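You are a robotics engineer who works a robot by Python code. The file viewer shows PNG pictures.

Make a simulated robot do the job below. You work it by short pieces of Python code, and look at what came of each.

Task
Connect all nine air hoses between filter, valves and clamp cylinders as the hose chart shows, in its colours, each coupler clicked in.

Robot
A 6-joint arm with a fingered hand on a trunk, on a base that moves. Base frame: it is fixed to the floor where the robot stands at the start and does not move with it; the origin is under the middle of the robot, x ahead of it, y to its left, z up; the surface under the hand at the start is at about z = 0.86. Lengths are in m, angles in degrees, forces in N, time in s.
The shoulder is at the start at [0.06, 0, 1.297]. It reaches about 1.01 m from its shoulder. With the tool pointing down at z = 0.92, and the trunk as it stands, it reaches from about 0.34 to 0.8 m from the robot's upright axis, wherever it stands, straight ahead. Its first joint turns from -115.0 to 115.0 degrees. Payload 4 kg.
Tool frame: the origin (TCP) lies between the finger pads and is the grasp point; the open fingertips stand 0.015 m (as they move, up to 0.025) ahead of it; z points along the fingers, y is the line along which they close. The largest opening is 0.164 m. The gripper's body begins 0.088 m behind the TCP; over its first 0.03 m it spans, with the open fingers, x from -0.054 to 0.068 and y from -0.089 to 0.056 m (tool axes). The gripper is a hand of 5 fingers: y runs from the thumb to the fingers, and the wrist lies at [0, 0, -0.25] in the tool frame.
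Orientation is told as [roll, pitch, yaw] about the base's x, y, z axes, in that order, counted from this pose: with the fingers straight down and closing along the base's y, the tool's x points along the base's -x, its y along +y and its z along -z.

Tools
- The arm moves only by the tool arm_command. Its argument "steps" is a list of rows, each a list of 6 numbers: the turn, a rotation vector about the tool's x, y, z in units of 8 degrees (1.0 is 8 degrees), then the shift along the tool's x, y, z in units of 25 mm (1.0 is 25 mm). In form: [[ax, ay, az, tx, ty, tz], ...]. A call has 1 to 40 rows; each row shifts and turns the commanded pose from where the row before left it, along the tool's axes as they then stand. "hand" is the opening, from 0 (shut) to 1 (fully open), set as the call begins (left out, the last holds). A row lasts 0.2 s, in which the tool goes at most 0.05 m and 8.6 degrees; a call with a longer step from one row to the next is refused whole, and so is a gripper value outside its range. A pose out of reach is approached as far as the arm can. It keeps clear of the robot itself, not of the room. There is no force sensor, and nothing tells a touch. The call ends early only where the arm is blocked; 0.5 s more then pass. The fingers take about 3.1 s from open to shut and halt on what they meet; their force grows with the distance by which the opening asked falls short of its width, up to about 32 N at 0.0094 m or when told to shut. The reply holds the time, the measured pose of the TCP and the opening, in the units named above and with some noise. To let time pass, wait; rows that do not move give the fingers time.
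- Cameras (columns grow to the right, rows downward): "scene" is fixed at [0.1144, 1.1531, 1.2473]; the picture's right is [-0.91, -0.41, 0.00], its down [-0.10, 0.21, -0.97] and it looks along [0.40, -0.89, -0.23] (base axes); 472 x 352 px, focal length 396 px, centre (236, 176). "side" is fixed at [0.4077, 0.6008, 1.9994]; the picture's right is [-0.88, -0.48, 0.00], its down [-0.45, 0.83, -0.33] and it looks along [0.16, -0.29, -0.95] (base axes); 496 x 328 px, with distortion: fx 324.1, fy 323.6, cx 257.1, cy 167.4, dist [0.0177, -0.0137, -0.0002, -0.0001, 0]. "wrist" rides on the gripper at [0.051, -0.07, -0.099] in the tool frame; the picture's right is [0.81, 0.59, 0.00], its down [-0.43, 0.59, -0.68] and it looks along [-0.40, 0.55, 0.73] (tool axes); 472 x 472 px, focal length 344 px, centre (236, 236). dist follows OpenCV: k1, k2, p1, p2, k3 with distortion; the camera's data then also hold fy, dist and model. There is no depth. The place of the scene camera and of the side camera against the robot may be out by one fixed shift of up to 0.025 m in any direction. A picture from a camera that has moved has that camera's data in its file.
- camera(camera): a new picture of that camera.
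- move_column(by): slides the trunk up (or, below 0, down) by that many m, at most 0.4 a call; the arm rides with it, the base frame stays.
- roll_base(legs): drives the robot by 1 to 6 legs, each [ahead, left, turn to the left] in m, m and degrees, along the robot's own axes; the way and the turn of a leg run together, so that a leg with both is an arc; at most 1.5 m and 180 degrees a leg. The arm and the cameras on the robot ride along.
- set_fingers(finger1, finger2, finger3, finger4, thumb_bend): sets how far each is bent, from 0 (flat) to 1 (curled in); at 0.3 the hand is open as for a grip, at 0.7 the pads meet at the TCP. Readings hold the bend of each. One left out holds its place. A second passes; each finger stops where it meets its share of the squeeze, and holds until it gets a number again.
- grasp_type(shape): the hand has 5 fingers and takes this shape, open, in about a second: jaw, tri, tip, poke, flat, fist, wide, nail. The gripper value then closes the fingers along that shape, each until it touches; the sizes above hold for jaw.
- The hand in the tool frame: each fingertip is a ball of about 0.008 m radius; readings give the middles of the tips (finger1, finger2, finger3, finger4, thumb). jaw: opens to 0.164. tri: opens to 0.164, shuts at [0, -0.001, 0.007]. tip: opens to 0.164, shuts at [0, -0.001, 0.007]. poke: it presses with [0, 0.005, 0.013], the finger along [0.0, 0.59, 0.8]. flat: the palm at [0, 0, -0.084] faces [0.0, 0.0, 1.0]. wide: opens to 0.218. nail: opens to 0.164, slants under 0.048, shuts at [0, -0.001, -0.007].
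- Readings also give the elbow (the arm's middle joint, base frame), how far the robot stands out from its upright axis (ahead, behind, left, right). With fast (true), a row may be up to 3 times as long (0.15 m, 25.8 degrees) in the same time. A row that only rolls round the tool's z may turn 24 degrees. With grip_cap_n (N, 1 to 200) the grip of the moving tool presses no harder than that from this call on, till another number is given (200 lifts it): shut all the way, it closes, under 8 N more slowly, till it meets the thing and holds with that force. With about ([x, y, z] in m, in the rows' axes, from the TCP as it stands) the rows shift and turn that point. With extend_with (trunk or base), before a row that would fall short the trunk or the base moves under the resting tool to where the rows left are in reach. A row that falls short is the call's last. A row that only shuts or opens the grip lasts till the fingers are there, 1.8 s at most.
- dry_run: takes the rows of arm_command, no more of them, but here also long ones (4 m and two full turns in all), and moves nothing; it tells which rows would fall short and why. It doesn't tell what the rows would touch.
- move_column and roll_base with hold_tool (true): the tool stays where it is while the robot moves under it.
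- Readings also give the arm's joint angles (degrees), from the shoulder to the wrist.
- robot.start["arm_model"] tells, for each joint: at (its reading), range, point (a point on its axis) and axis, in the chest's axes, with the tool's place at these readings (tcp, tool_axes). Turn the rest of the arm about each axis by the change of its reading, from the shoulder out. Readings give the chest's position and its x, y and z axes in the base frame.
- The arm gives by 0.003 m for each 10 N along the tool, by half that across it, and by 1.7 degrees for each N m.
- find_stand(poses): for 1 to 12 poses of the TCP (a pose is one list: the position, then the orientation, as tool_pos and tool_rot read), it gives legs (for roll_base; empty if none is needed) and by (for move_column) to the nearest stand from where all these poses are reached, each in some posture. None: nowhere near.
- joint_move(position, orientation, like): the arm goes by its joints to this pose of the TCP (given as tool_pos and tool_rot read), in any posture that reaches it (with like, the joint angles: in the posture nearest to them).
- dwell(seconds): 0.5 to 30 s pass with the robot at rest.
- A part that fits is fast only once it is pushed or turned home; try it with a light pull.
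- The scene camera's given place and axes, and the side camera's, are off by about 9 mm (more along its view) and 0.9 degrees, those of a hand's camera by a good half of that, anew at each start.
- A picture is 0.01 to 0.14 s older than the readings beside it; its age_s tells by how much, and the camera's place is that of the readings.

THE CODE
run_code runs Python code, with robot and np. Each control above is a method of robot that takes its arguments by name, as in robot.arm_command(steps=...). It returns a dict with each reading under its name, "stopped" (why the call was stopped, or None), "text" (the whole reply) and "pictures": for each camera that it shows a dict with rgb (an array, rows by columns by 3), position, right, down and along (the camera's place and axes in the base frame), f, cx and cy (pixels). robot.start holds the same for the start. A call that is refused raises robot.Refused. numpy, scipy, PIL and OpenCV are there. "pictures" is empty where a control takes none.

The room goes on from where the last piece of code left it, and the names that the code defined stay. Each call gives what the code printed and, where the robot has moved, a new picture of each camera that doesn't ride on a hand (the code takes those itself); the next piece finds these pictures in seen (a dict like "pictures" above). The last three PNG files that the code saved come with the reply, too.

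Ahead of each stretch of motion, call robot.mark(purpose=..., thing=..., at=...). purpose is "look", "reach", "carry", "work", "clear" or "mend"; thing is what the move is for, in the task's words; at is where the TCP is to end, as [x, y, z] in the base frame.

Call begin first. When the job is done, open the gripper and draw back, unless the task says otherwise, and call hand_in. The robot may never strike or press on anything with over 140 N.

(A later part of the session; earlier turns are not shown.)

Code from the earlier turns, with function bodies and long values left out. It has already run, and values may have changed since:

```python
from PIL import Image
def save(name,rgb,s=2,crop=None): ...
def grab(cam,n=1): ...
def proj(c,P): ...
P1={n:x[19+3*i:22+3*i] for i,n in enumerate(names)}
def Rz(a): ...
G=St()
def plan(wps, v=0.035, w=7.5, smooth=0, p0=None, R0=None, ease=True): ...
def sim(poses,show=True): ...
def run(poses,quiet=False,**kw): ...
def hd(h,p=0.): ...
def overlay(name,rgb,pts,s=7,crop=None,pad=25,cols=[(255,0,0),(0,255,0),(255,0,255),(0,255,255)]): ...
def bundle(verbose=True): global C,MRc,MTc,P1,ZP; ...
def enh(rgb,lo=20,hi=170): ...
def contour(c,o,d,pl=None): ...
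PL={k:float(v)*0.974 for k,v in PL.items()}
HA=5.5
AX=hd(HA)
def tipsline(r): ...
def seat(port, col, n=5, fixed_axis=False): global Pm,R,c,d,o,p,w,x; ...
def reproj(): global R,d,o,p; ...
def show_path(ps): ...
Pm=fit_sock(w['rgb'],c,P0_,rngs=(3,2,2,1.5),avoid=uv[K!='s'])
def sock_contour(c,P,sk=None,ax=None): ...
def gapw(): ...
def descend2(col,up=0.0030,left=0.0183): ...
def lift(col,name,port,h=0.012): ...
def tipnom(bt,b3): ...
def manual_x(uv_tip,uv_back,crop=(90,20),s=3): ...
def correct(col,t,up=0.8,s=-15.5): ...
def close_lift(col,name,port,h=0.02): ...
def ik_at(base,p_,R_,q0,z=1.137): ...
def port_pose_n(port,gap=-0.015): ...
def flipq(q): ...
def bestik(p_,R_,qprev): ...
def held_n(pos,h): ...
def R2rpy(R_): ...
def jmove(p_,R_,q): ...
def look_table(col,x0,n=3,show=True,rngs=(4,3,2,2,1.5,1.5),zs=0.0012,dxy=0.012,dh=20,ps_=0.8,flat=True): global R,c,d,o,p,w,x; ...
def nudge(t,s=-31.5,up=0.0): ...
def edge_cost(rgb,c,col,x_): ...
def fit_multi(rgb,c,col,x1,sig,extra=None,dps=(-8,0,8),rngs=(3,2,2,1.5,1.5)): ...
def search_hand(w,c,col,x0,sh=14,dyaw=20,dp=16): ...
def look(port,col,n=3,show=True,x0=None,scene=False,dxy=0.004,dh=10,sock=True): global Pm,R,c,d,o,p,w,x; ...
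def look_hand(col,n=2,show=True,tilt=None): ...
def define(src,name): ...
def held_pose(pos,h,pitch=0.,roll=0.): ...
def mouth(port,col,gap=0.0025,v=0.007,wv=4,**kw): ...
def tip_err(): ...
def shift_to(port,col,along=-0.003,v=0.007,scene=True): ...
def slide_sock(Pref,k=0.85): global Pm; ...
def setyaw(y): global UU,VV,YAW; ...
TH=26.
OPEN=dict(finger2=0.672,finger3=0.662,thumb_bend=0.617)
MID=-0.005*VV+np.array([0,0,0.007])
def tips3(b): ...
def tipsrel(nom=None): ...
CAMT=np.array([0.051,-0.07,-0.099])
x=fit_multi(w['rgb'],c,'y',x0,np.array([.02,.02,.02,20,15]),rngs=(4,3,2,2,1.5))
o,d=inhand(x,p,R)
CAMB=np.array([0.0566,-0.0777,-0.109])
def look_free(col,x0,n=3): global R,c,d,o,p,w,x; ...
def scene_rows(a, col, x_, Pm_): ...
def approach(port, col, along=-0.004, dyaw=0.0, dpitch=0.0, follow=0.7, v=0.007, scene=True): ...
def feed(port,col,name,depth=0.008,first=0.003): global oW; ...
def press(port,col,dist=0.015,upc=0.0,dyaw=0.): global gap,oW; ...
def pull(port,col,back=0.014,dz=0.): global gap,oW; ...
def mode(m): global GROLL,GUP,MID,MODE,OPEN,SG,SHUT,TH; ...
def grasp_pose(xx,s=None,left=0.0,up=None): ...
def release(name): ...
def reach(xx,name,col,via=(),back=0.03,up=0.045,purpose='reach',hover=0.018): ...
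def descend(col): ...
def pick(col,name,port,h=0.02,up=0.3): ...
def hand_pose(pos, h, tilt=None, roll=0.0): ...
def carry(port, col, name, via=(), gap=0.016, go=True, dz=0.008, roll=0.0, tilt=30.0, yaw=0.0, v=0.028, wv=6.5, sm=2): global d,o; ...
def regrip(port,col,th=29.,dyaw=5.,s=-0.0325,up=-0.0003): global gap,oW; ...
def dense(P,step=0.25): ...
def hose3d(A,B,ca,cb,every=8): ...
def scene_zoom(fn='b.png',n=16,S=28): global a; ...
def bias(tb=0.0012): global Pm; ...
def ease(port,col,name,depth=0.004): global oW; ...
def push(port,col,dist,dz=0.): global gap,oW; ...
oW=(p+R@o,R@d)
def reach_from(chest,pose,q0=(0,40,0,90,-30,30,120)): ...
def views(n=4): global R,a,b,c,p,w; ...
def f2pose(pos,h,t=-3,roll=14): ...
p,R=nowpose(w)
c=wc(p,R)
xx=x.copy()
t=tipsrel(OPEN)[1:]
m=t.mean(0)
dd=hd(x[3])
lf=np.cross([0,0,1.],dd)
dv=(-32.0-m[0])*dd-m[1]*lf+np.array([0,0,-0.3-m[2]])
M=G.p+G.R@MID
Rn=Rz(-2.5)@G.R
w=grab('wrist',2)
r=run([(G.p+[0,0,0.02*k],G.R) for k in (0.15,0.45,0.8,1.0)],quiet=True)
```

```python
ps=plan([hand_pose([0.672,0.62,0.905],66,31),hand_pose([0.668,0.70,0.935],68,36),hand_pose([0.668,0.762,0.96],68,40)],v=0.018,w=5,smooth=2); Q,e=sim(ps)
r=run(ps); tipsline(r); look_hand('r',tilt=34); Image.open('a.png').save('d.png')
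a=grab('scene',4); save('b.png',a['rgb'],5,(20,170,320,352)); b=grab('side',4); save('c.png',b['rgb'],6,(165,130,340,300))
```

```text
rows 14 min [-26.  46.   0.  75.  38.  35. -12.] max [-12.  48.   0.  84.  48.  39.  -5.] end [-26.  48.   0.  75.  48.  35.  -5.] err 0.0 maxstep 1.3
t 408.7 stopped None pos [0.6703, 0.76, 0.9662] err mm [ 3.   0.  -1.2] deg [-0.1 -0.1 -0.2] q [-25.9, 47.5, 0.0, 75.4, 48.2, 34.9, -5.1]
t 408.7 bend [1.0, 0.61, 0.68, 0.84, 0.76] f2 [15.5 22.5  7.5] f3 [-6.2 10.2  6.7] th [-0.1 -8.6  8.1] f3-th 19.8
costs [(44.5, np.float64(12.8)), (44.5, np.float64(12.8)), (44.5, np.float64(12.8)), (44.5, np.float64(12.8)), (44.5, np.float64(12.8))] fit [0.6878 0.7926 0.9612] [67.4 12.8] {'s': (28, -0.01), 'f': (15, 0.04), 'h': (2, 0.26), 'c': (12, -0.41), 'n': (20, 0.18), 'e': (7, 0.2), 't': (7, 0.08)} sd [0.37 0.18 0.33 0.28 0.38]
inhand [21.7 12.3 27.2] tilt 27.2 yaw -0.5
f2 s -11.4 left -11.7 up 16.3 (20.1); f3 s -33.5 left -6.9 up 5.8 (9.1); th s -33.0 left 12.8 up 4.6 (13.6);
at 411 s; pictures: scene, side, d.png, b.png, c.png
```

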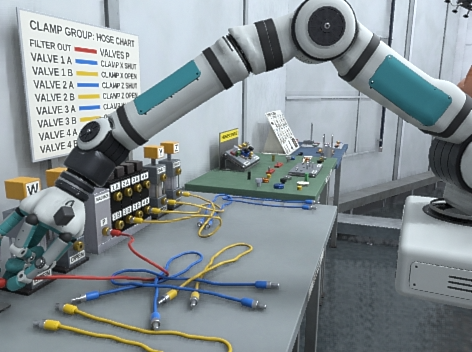

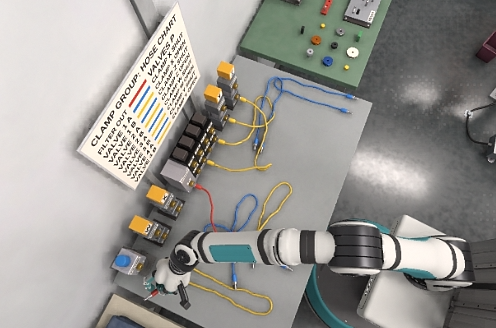

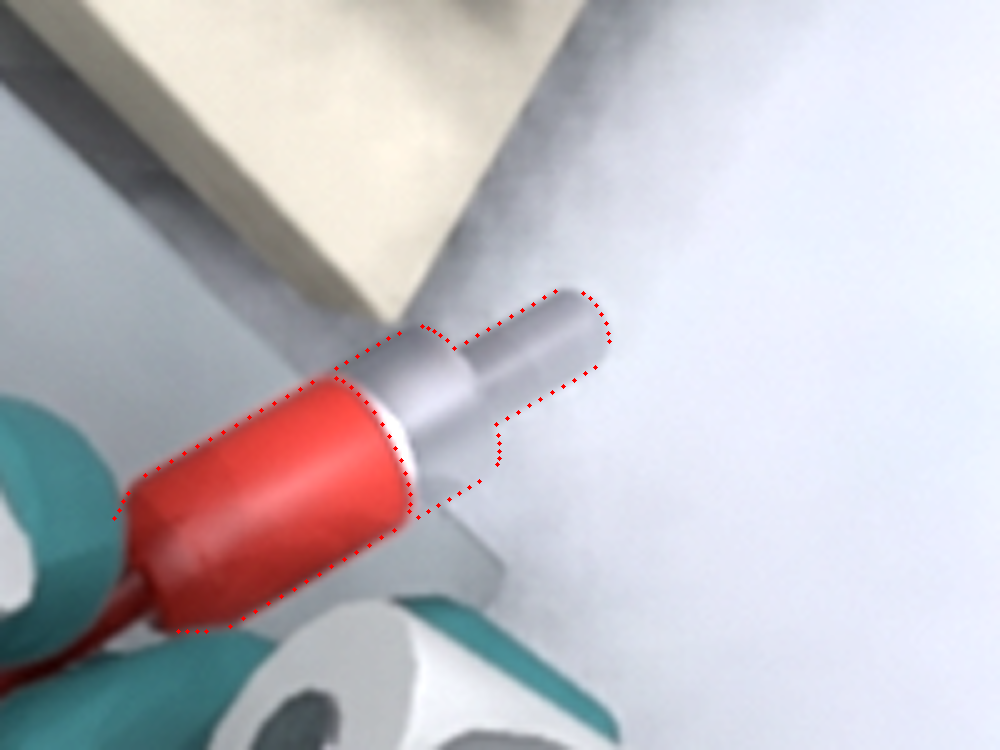

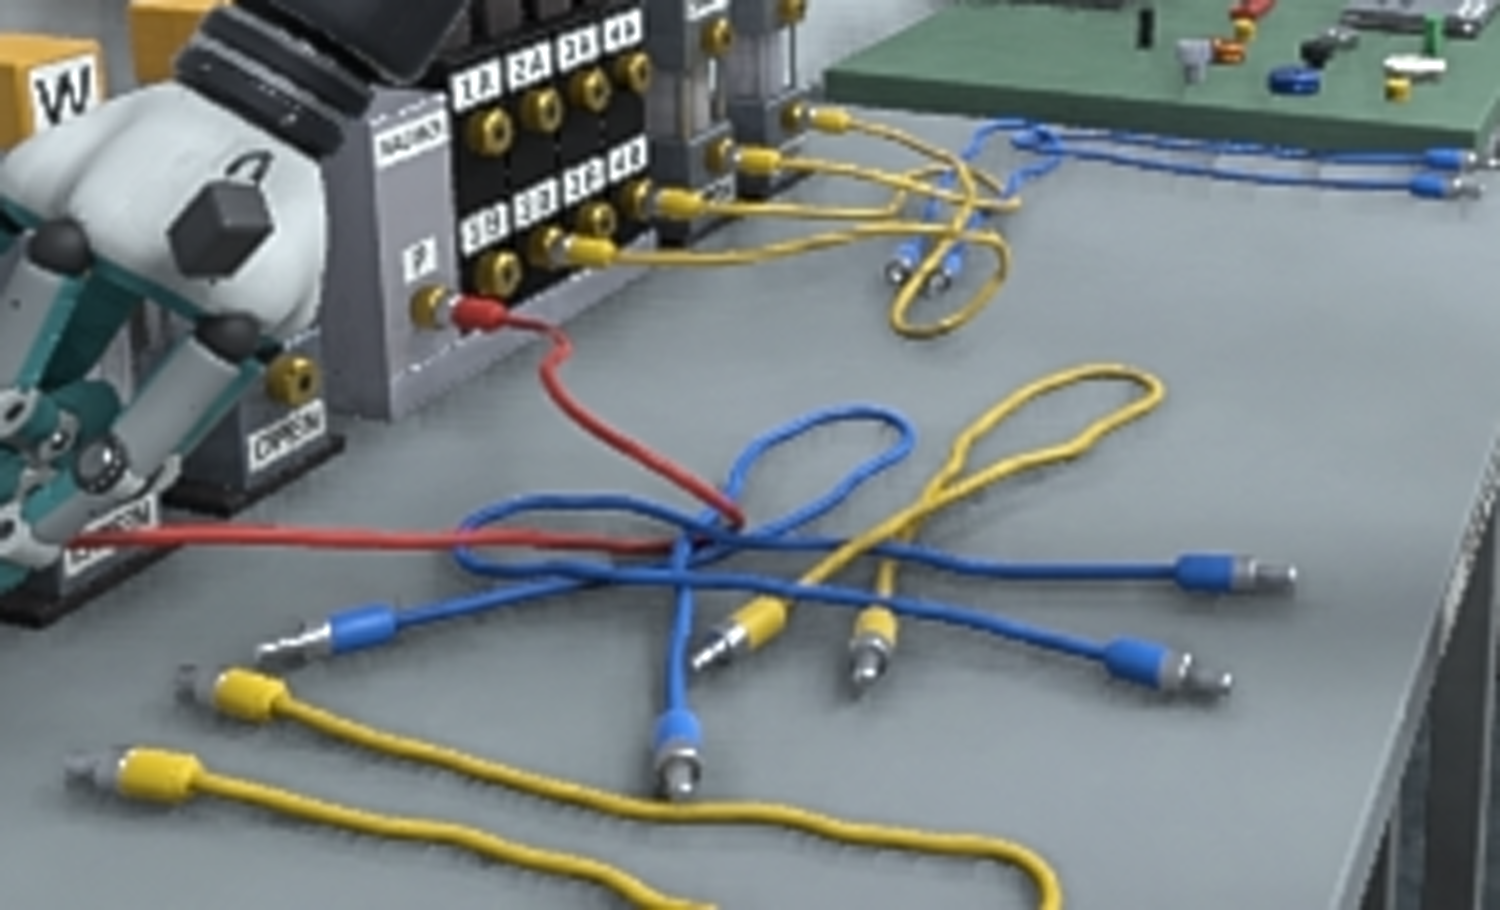

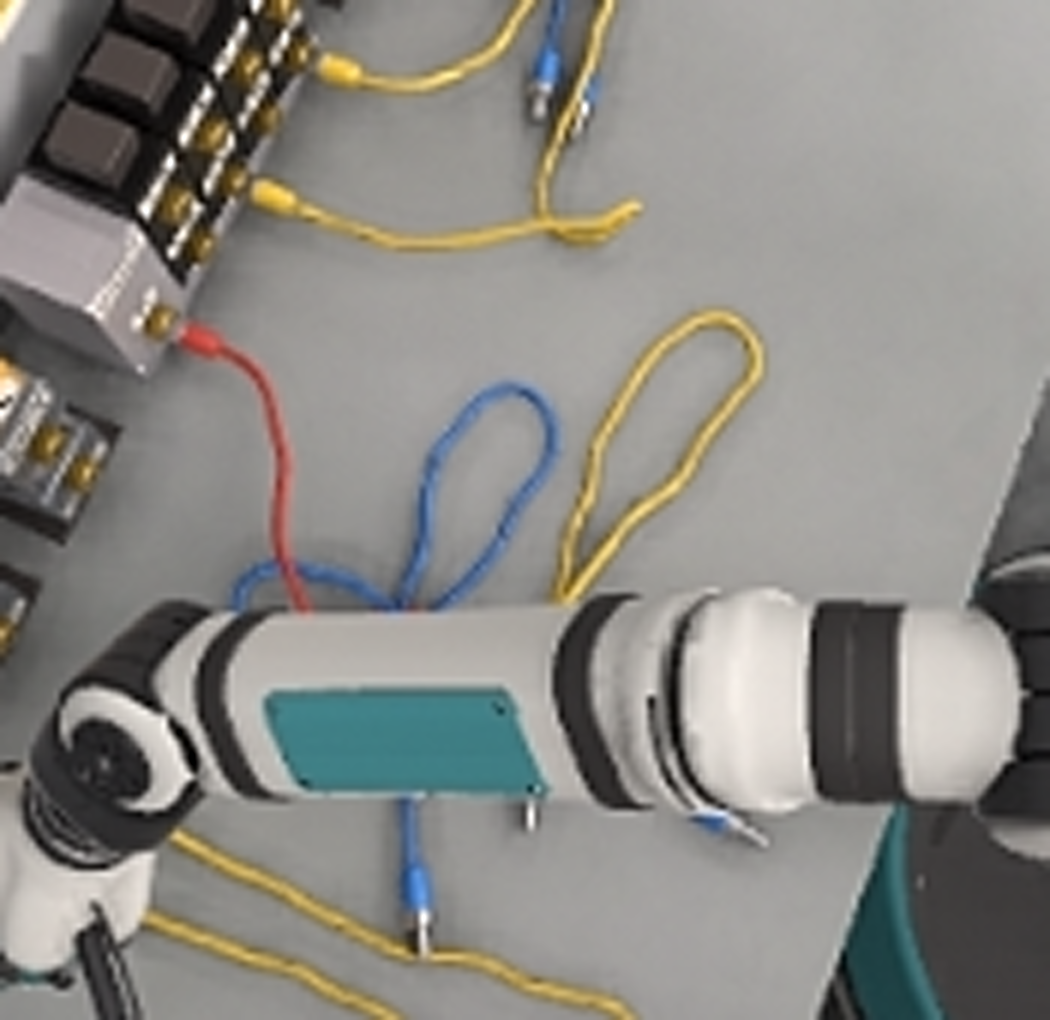

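```python
ps=carry('F','r','red hose coupler',via=[([0.662,0.752,0.98],36,32)],yaw=10,tilt=28,dz=0.0,go=True,v=0.02,wv=5.5)
save('c.png',w['rgb'],2)
```

```text
rows 18 min [-38.  42.   0.  65. -26.  26.  -3.] max [-26.  49.   0.  79.  47.  47. 129.] end [-37.  49.   0.  65. -25.  47. 128.] err 0.0 maxstep 13.5
[[ 0.667  0.76   0.968 66.632]
 [ 0.664  0.756  0.977 52.42 ]
 [ 0.662  0.751  0.986 37.317]
 [ 0.661  0.742  0.989 21.518]
 [ 0.661  0.733  0.991  5.776]
 [ 0.671  0.727  0.992 -4.494]]
t 415.3 stopped None pos [0.6814, 0.7279, 0.9908] err mm [ 2.1  0.  -1.6] deg [-0.3 -0.3  0. ] q [-37.3, 48.5, 0.0, 65.5, -25.7, 47.2, 128.2]
t 415.3 bend [1.0, 0.61, 0.68, 0.84, 0.76] f2 [15.5 22.5  7.5] f3 [-6.7  9.7  8.6] th [-0.1 -8.6  8.1] f3-th 19.5
costs [(46.0, np.float64(5.3)), (46.0, np.float64(5.3)), (46.0, np.float64(5.3)), (46.1, np.float64(5.3)), (46.1, np.float64(5.3))] fit [0.7138 0.7327 0.982 ] [14.3  5.3] {'s': (28, 0.17), 'f': (15, 0.06), 'h': (4, -0.01), 'c': (11, -0.3), 'n': (20, -0.49), 'e': (10, -0.13), 't': (7, 0.04)} sd [0.15 0.19 0.27 0.32 0.38]
inhand [24.8  1.2 22.8] tilt 22.7 yaw 18.6
f2 s -15.0 left -19.3 up 13.2 (23.4); f3 s -34.8 left -7.1 up 2.5 (7.5); th s -28.2 left 11.2 up 3.2 (11.7); 
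sock [0.7505 0.738  0.9837] d [ 0.7 -0.5 -1. ] {'o': (12, -0.06), 'r': (14, 0.26), 'd': (24, 0.17)} sd [0.17 0.13 0.2 ]
  vs map [ 0.9  3.3 -1. ]
tip-sock along,left,up mm [-13.4   1.9   0.5] yaw 8.8 pitch 5.3
entry err [-13.4   1.6   0.3]
at 416 s; pictures: scene, side, a.png, c.png
```

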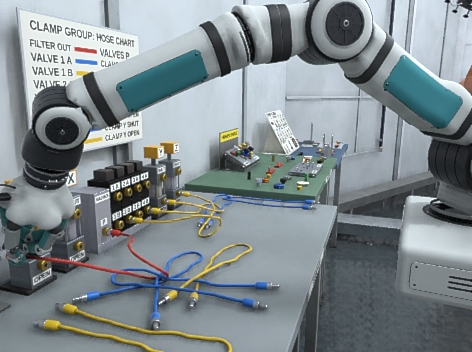

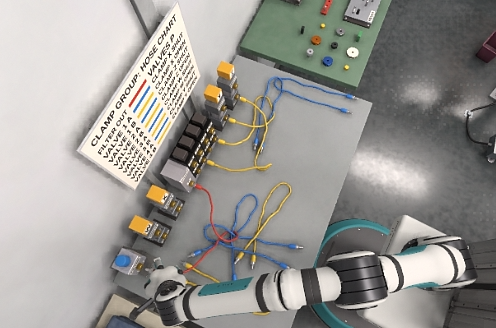

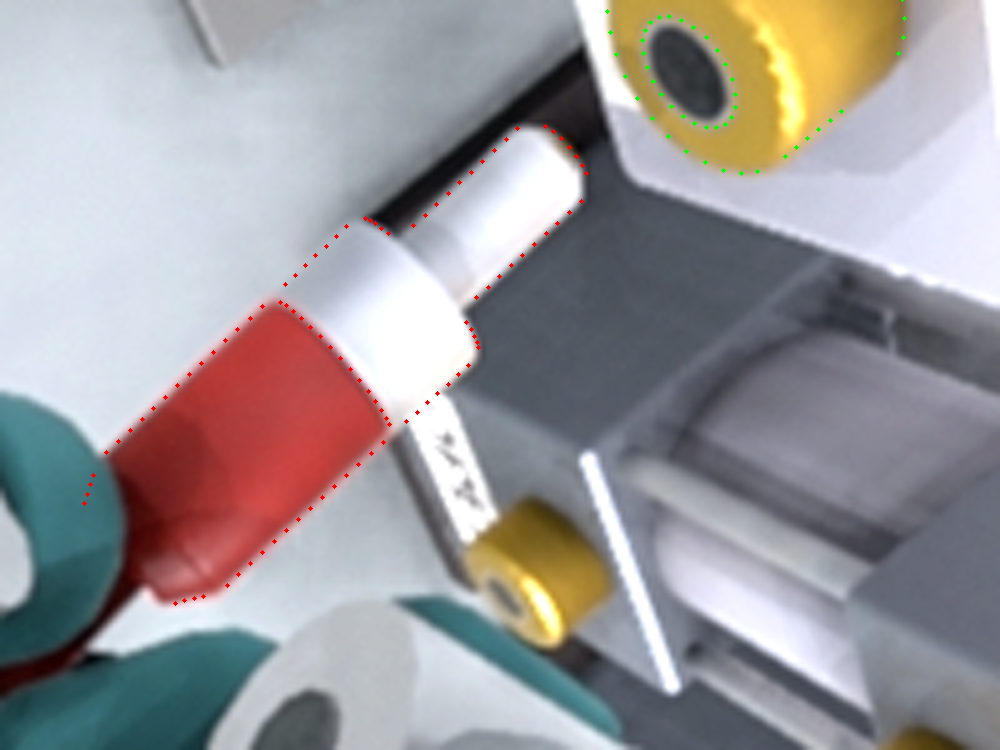

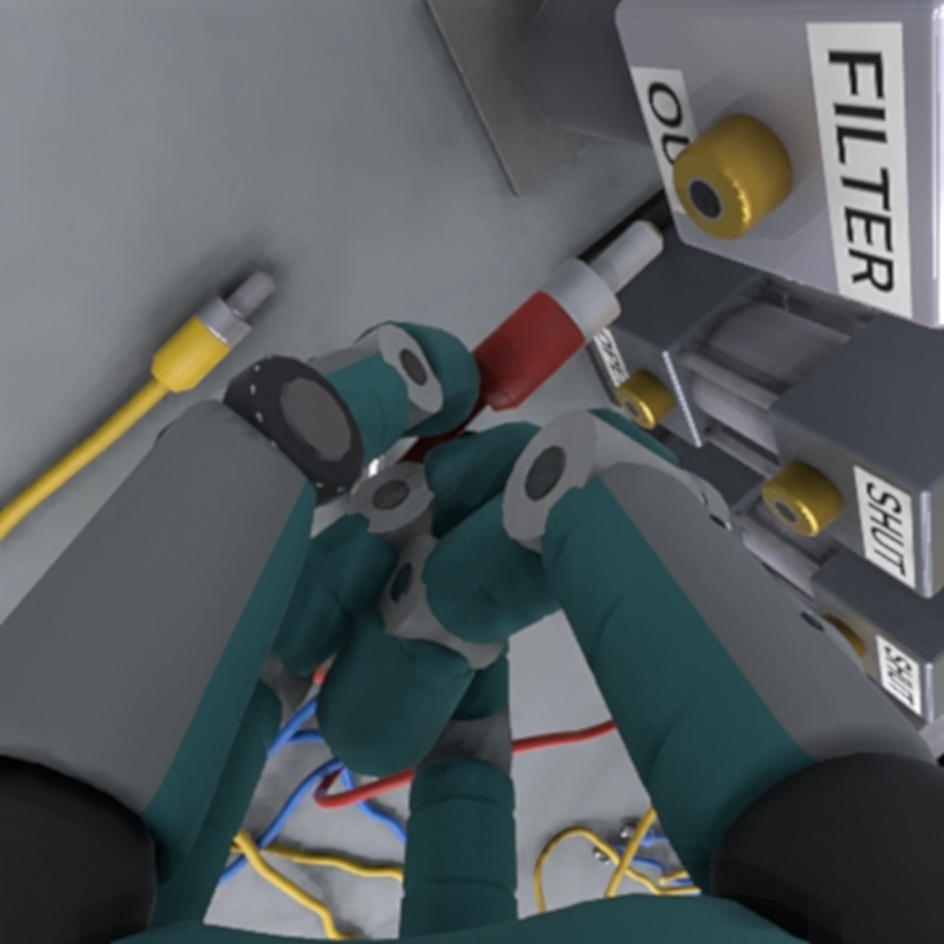

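```python
print(CAMB,CAMT)
P1['F']=np.array([0.7497,0.7388,0.9848])
bias(0.0022)
approach('F','r',along=-0.0045,dyaw=-6,dpitch=-4,follow=0.75,v=0.005)
print(p+R@CAMB)
```

```text
[ 0.0566 -0.0777 -0.109 ] [ 0.051 -0.07  -0.099]
biased err [-12.3   0.5  -1.2]
rows 4 min [-37.  50.   0.  53. -24.  50. 128.] max [-37.  55.   0.  63. -22.  58. 129.] end [-37.  55.   0.  53. -22.  58. 129.] err 0.0 maxstep 4.8
t 419.9 stopped None pos [0.6881, 0.7327, 0.9956] err mm [ 1.   0.3 -0.8] deg [-0.3 -0.1 -0.1] q [-37.3, 54.4, 0.0, 53.1, -22.1, 58.5, 128.9]
t 419.9 bend [1.0, 0.61, 0.67, 0.84, 0.76] f2 [15.5 22.5  7.5] f3 [-6.6 11.3  7.8] th [-0.1 -8.6  8.1] f3-th 20.9
costs [(43.9, np.float64(6.1)), (43.9, np.float64(6.1)), (43.9, np.float64(6.1)), (43.9, np.float64(6.0)), (43.9, np.float64(6.0))] fit [0.72   0.7369 0.9869] [14.9  6.1] {'s': (28, 0.34), 'f': (15, 0.01), 'h': (4, -0.18), 'c': (14, 0.05), 'n': (20, -0.28), 'e': (10, -0.0), 't': (7, -0.16)} sd [0.1  0.18 0.25 0.37 0.45]
inhand [26.  -1.4 19.9] tilt 16.9 yaw 25.0
f2 s -16.5 left -20.9 up 11.1 (23.7); f3 s -36.1 left -7.6 up 3.7 (8.5); th s -27.1 left 11.3 up 3.4 (11.8); 
sock [0.7501 0.7385 0.9842] d [ 0.4 -0.3 -0.6] {'o': (12, -0.04), 'r': (11, -0.09), 'd': (24, -0.12)} sd [0.12 0.14 0.2 ]
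  vs map [ 0.4 -0.3 -0.6]
tip-sock along,left,up mm [-6.7  5.2  5.2] yaw 9.4 pitch 6.1
entry err [-6.2  4.2  4.1]
[0.68818594 0.82934157 1.10443427]
at 420 s; pictures: scene, side, a.png
```

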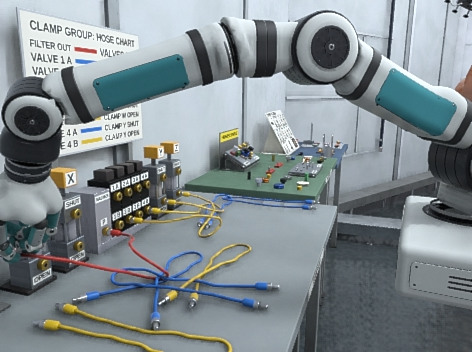

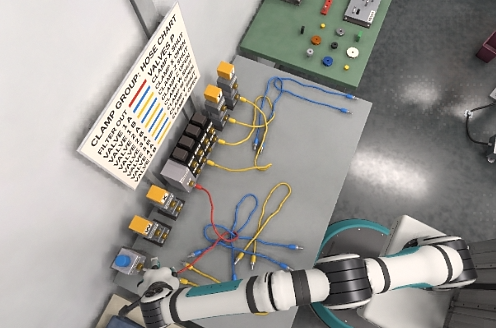

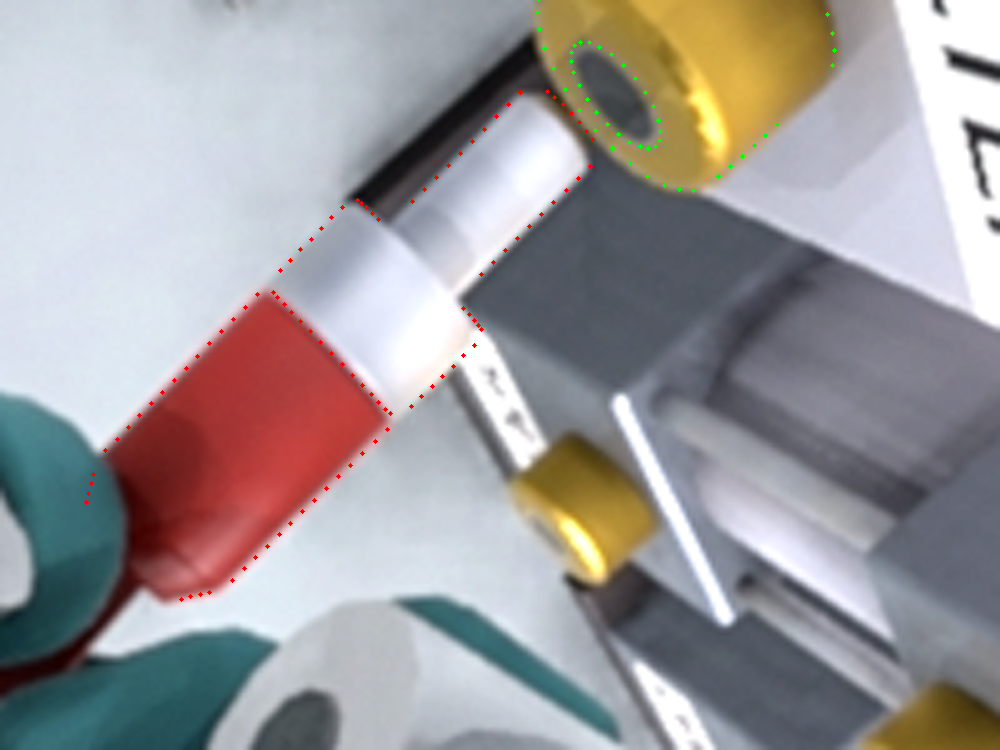

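```python
approach('F','r',along=-0.003,dyaw=0,dpitch=0,follow=1,v=0.003)
u=proj(c,Pm)[0].astype(int); save('b.png',enh(w['rgb'],5,230),12,(u[0]-45,u[1]-25,u[0]+30,u[1]+45)); v=Pm-c['t']; print(Rz(HA).T@v/np.linalg.norm(v))
```

```text
rows 3 min [-37.  55.   0.  53. -22.  58. 128.] max [-37.  55.   0.  53. -22.  58. 129.] end [-37.  55.   0.  53. -22.  58. 128.] err 0.0 maxstep 0.3
t 420.9 stopped None pos [0.6907, 0.7284, 0.9914] err mm [-0.  -0.1 -0.9] deg [-0.3 -0.1 -0.1] q [-36.9, 54.8, 0.0, 53.1, -22.1, 58.1, 128.6]
t 420.9 bend [1.0, 0.61, 0.67, 0.84, 0.76] f2 [15.5 22.5  7.5] f3 [-6.6 11.3  7.8] th [-0.1 -8.6  8.1] f3-th 20.9
costs [(36.3, np.float64(4.6)), (40.6, np.float64(2.2)), (40.6, np.float64(2.2)), (40.6, np.float64(2.2)), (40.6, np.float64(2.2))] fit [0.7228 0.7314 0.9819] [12.5  4.6] {'s': (28, 0.22), 'f': (15, 0.06), 'h': (4, -0.12), 'c': (14, 0.1), 'n': (20, -0.33), 'e': (10, -0.03), 't': (7, -0.03)} sd [0.11 0.18 0.24 0.33 0.39]
inhand [25.7 -0.4 20.8] tilt 18.7 yaw 22.8
f2 s -15.8 left -20.4 up 11.8 (23.5); f3 s -35.6 left -7.9 up 3.6 (8.7); th s -27.4 left 11.3 up 3.4 (11.8); 
sock [0.7493 0.7377 0.9844] d [ 0.3 -0.3 -0.4] {'o': (12, -0.11), 'r': (10, -0.09), 'd': (21, -0.14)} sd [0.12 0.13 0.19]
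  vs map [-0.4 -1.1 -0.4]
tip-sock along,left,up mm [-3.3 -0.8 -0.5] yaw 7.0 pitch 4.6
entry err [-2.9 -1.6 -1.4]
[ 0.35679846 -0.55232428 -0.75341406]
at 421 s; pictures: scene, side, a.png, b.png
```

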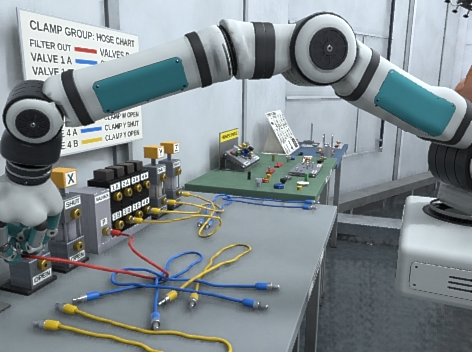

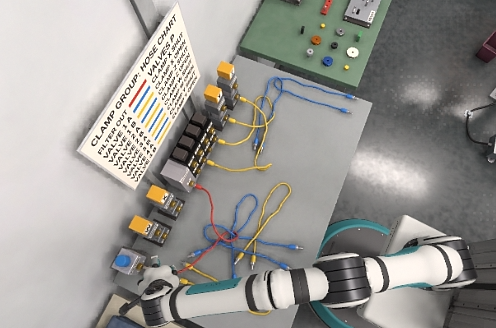

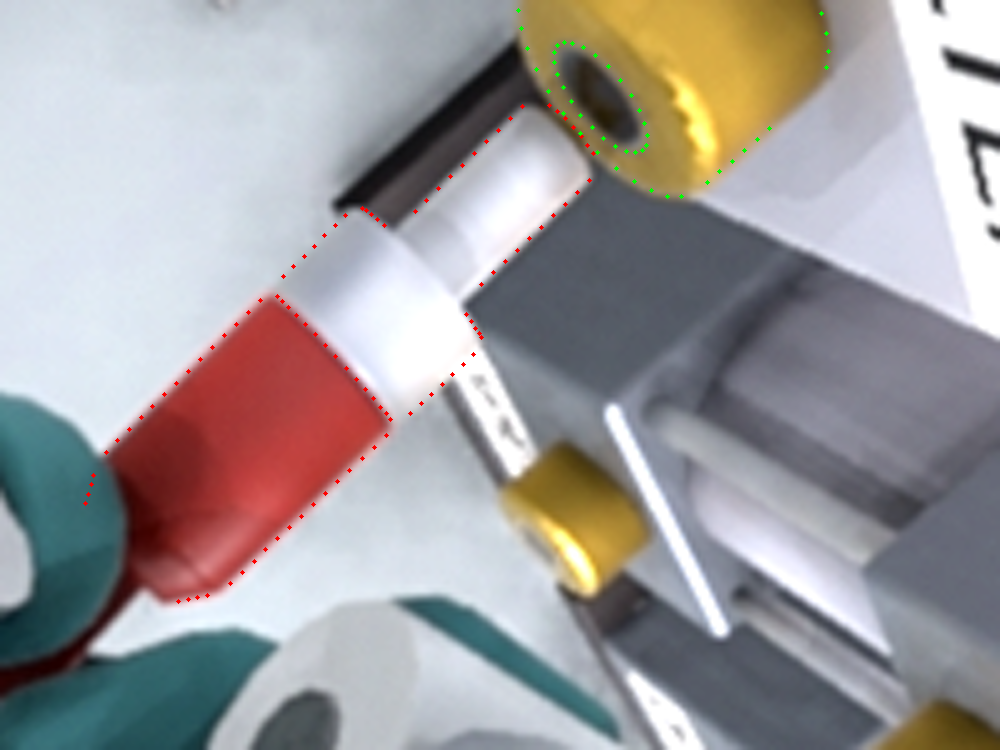

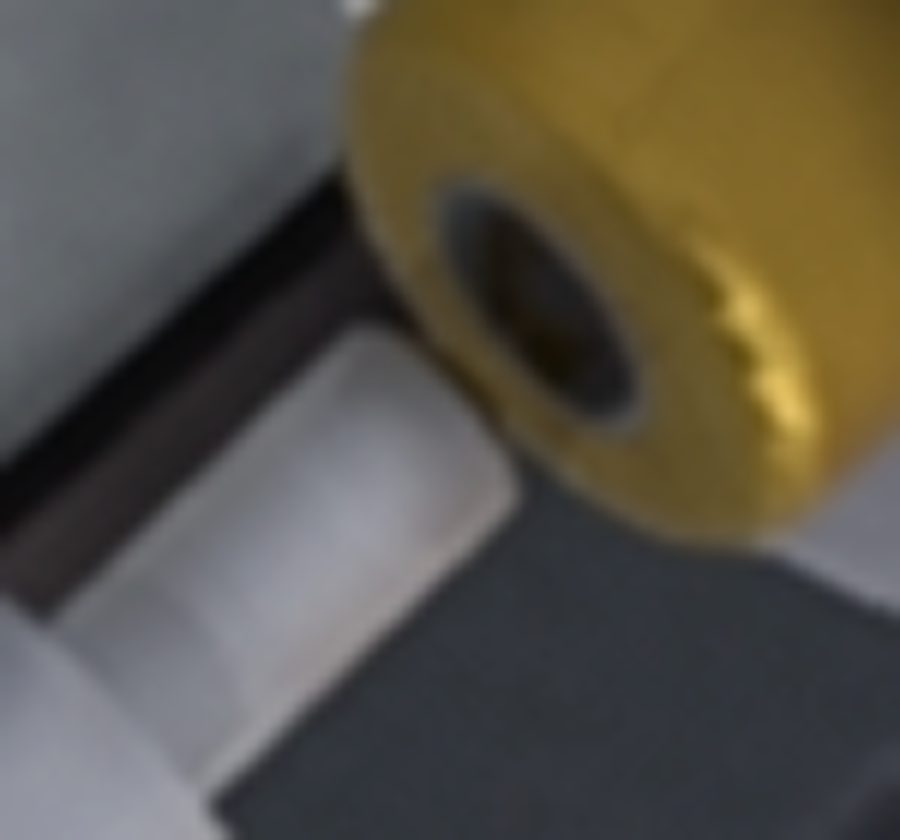

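```python
gap,im=ease('F','r','red hose coupler',0.0035)
u=proj(c,Pm)[0].astype(int); save('b.png',enh(w['rgb'],5,230),12,(u[0]-45,u[1]-25,u[0]+30,u[1]+45))
```

```text
t 422.2 stopped None pos [0.6966, 0.7298, 0.9926] err mm [-0.3 -0.9 -1.1] deg [-0.4  0.2 -0. ] q [-36.7, 56.5, 0.0, 50.0, -21.6, 59.6, 127.7]
t 422.2 bend [1.0, 0.61, 0.67, 0.84, 0.76] f2 [15.5 22.5  7.5] f3 [-6.7 11.7  8.4] th [-0.1 -8.6  8.1] f3-th 21.3
SEAT F collar gap 15.9 mm yaw 5.3 pitch 3.3 sock in tool [46.7 -1.6 27.3] plug in tool [22.4  0.5 20.9] n 57
f2 s -12.3 left -20.0 up 12.7 (23.7); f3 s -32.2 left -8.6 up 3.5 (9.3); th s -24.7 left 11.3 up 3.8 (11.9);
at 422 s; pictures: scene, side, a.png, b.png
```

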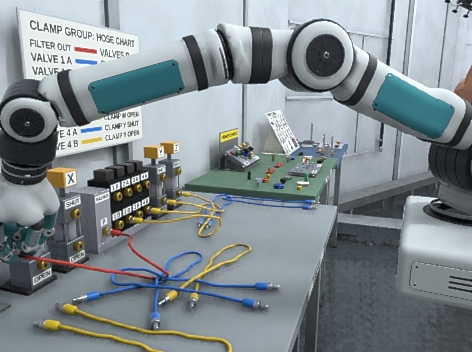

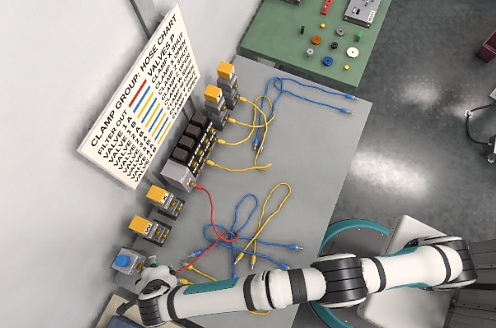

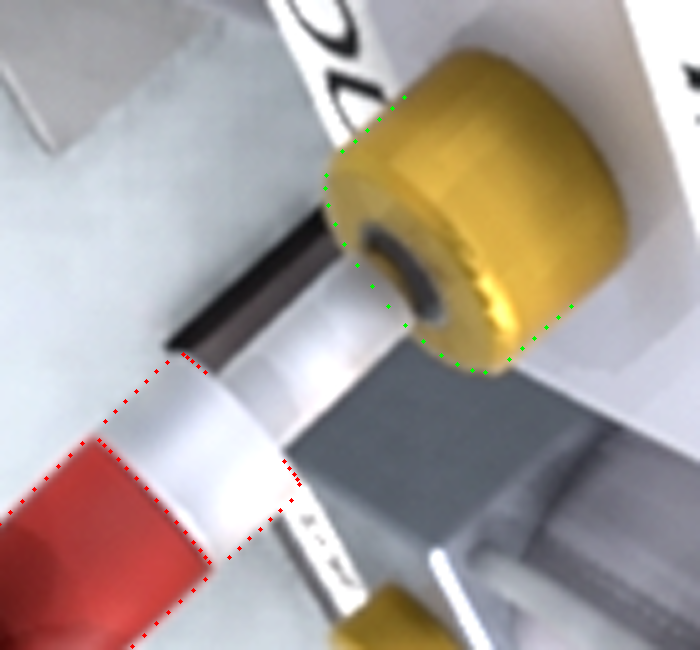

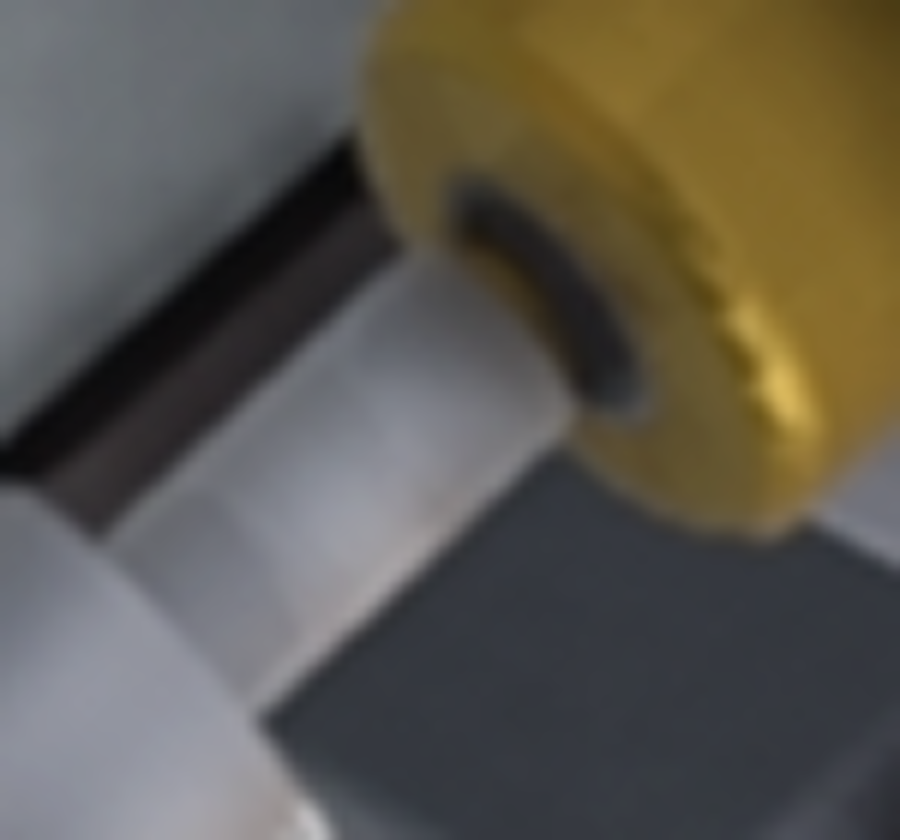

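```python
def retry(port,col,dl,du,back=0.005,fwd=0.0005):
    global oW,gap
    A=Rz(HA); p0=G.p.copy()
    oW=(p+R@o+AX*0.003+A@[0,dl,du],R@d)
    r=run(plan([(p0+A@[-back,dl*0.3,du*0.3],G.R),(p0+A@[-back,dl,du],G.R),(p0+A@[fwd,dl,du],G.R)],v=0.0025,smooth=0.3)); tipsline(r)
    reproj(); gap,im=seat(port,col)
    u=proj(c,Pm)[0].astype(int); save('b.png',enh(w['rgb'],5,230),12,(u[0]-45,u[1]-25,u[0]+30,u[1]+45))
retry('F','r',0.0012,0.0020)
```

```text
t 423.7 stopped None pos [0.6972, 0.7321, 0.9947] err mm [-0.1  0.2 -1. ] deg [-0.4  0.2 -0. ] q [-36.8, 56.3, 0.0, 49.9, -21.6, 59.8, 127.7]
t 423.7 bend [1.0, 0.61, 0.66, 0.84, 0.76] f2 [15.5 22.5  7.5] f3 [-6.9 11.3  8.5] th [-0.1 -8.6  8.1] f3-th 21.0
SEAT F collar gap 15.6 mm yaw 5.2 pitch 3.0 sock in tool [45.6 -1.5 30. ] plug in tool [22.4  0.6 21.3] n 59
f2 s -12.6 left -19.8 up 13.1 (23.7); f3 s -32.6 left -8.1 up 3.6 (8.9); th s -24.9 left 11.5 up 4.0 (12.2);
at 424 s; pictures: scene, side, a.png, b.png
```

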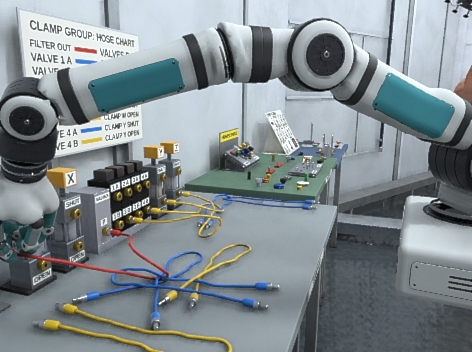

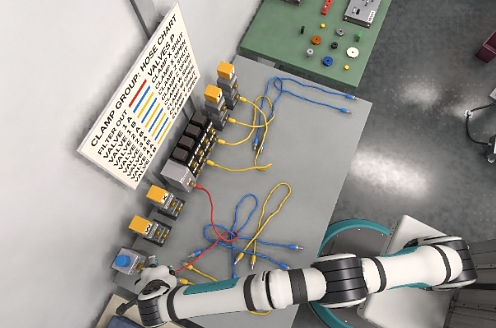

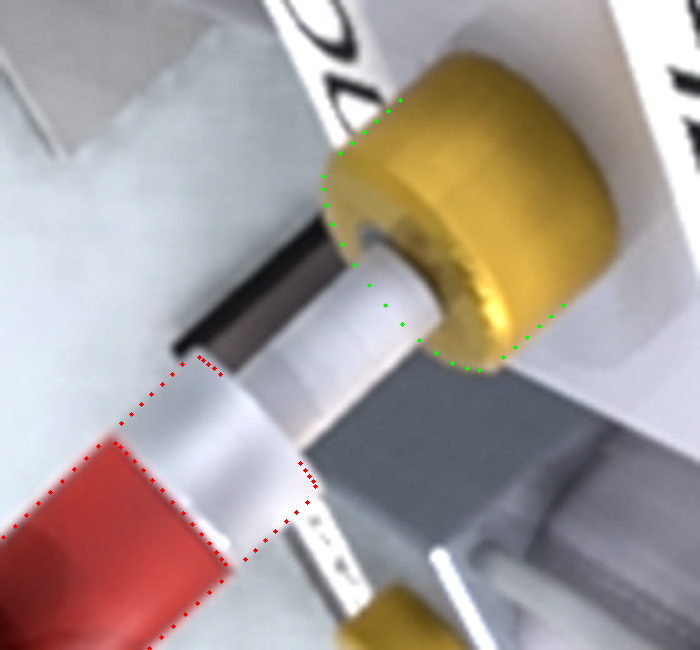

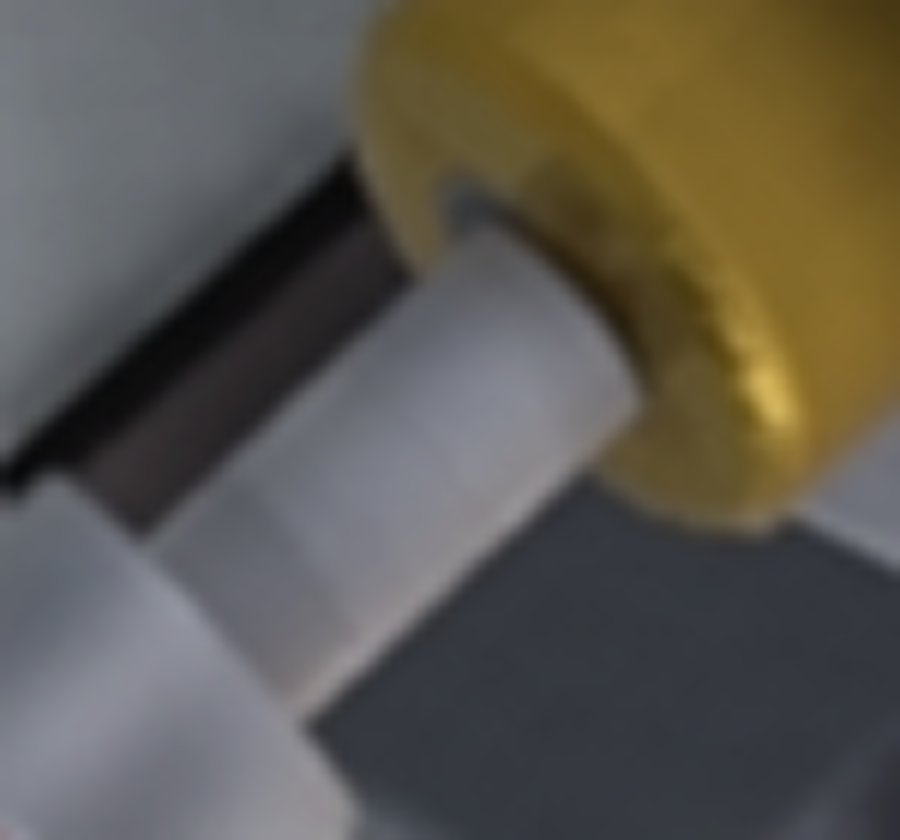

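```python
def contact_err(port,col,a0=-0.0003):
    look(port,col,n=5,x0=x.copy(),dxy=0,scene=False)
    q=x[:3]+PL['s_tip']*hd(*x[3:]); v=q-c['t']; v/=np.linalg.norm(v); k=(a0-(q-Pm)@AX)/(v@AX); e=Rz(HA).T@(q+k*v-Pm)
    print('in contact: slide %.1f mm'%(k*1e3),'err',(e*1e3).round(1))
    u=proj(c,Pm)[0].astype(int); overlay('b.png',enh(w['rgb'],5,230),[contour(c,x[:3],hd(*x[3:]))[0],sock_contour(c,Pm)[0]],s=12,crop=(u[0]-45,u[1]-25,u[0]+30,u[1]+45)); return e
e=contact_err('F','r')
```

```text
costs [(44.1, np.float64(6.5)), (44.1, np.float64(6.5)), (44.1, np.float64(6.5)), (44.1, np.float64(6.5)), (44.1, np.float64(6.5))] fit [0.7257 0.7344 0.9865] [13.   6.5] {'s': (26, 0.29), 'f': (15, 0.1), 'h': (4, -0.13), 'c': (14, -0.07), 'n': (20, -0.4), 'e': (10, -0.5), 't': (7, 0.07)} sd [0.1  0.18 0.25 0.37 0.43]
inhand [23.5 -0.8 18.9] tilt 16.3 yaw 23.1
f2 s -12.9 left -21.2 up 10.9 (23.9); f3 s -33.1 left -8.6 up 3.0 (9.1); th s -24.7 left 10.7 up 3.4 (11.2); 
sock [0.7503 0.7374 0.9845] d [ 0.1 -0.1 -0.3] {'o': (12, -0.05), 'r': (8, 0.05), 'd': (7, -0.28)} sd [0.14 0.16 0.23]
  vs map [ 0.6 -1.4 -0.3]
tip-sock along,left,up mm [-1.2  2.5  4.7] yaw 7.5 pitch 6.5
in contact: slide 2.9 mm err [-0.3  0.8  2.5]
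b.png crop (np.int64(277), np.int64(91), np.int64(352), np.int64(161)) s 12
at 424 s; pictures: a.png, b.png
```

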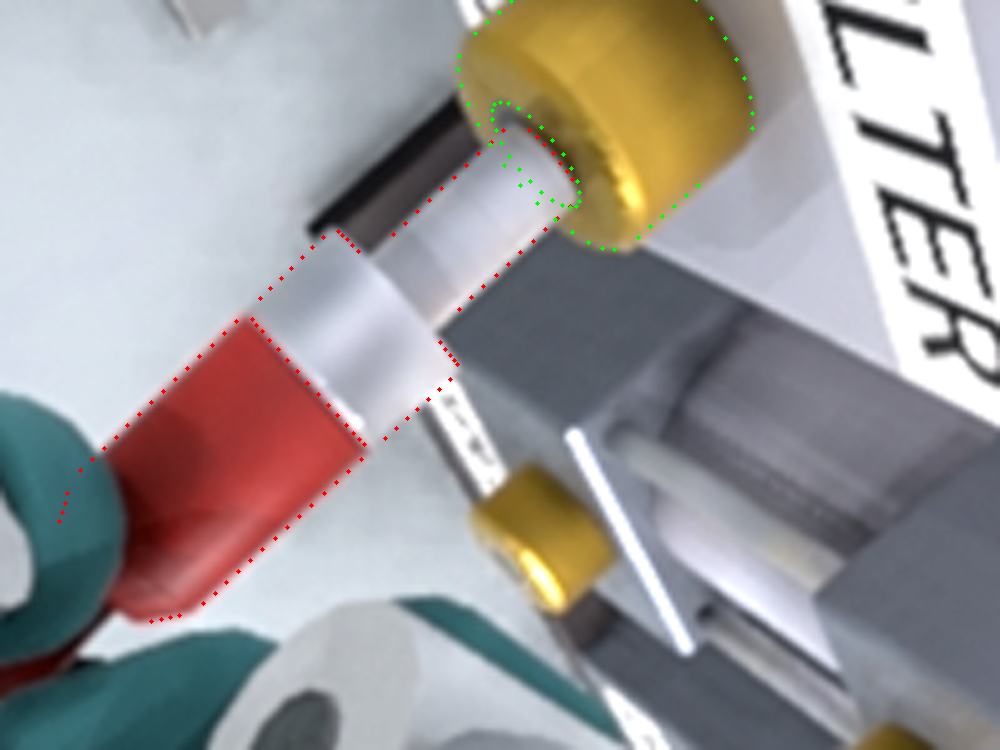

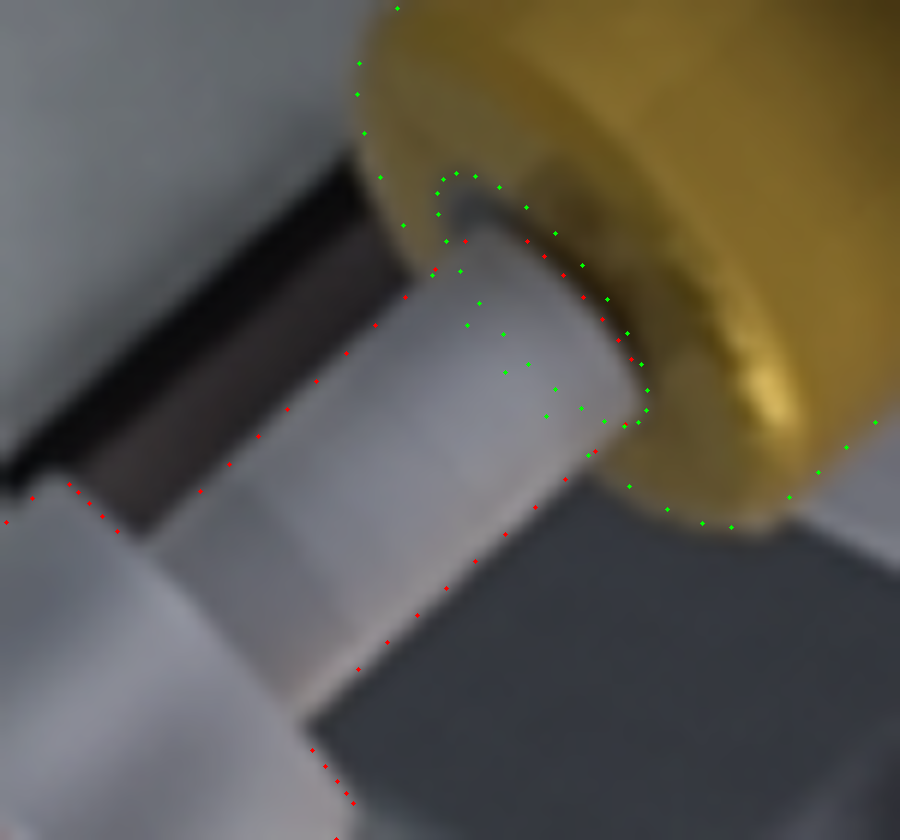

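```python
retry('F','r',-0.0005,-0.0024,back=0.0025,fwd=0.002)
```

```text
t 425.0 stopped None pos [0.6989, 0.7316, 0.9915] err mm [-0.4 -0.  -1.8] deg [-0.5  0.3 -0.1] q [-36.6, 57.1, 0.0, 48.9, -21.4, 60.0, 127.4]
t 425.0 bend [1.0, 0.61, 0.66, 0.84, 0.76] f2 [15.5 22.5  7.5] f3 [-8.2 10.9  8.7] th [-0.1 -8.6  8.1] f3-th 21.1
SEAT F collar gap 15.4 mm yaw 4.9 pitch 7.1 sock in tool [44.8 -1.1 25.6] plug in tool [21.2  0.7 18.6] n 55
f2 s -9.5 left -20.4 up 11.0 (23.2); f3 s -31.5 left -8.3 up 2.7 (8.7); th s -22.7 left 10.9 up 3.8 (11.6);
at 426 s; pictures: scene, side, a.png, b.png
```

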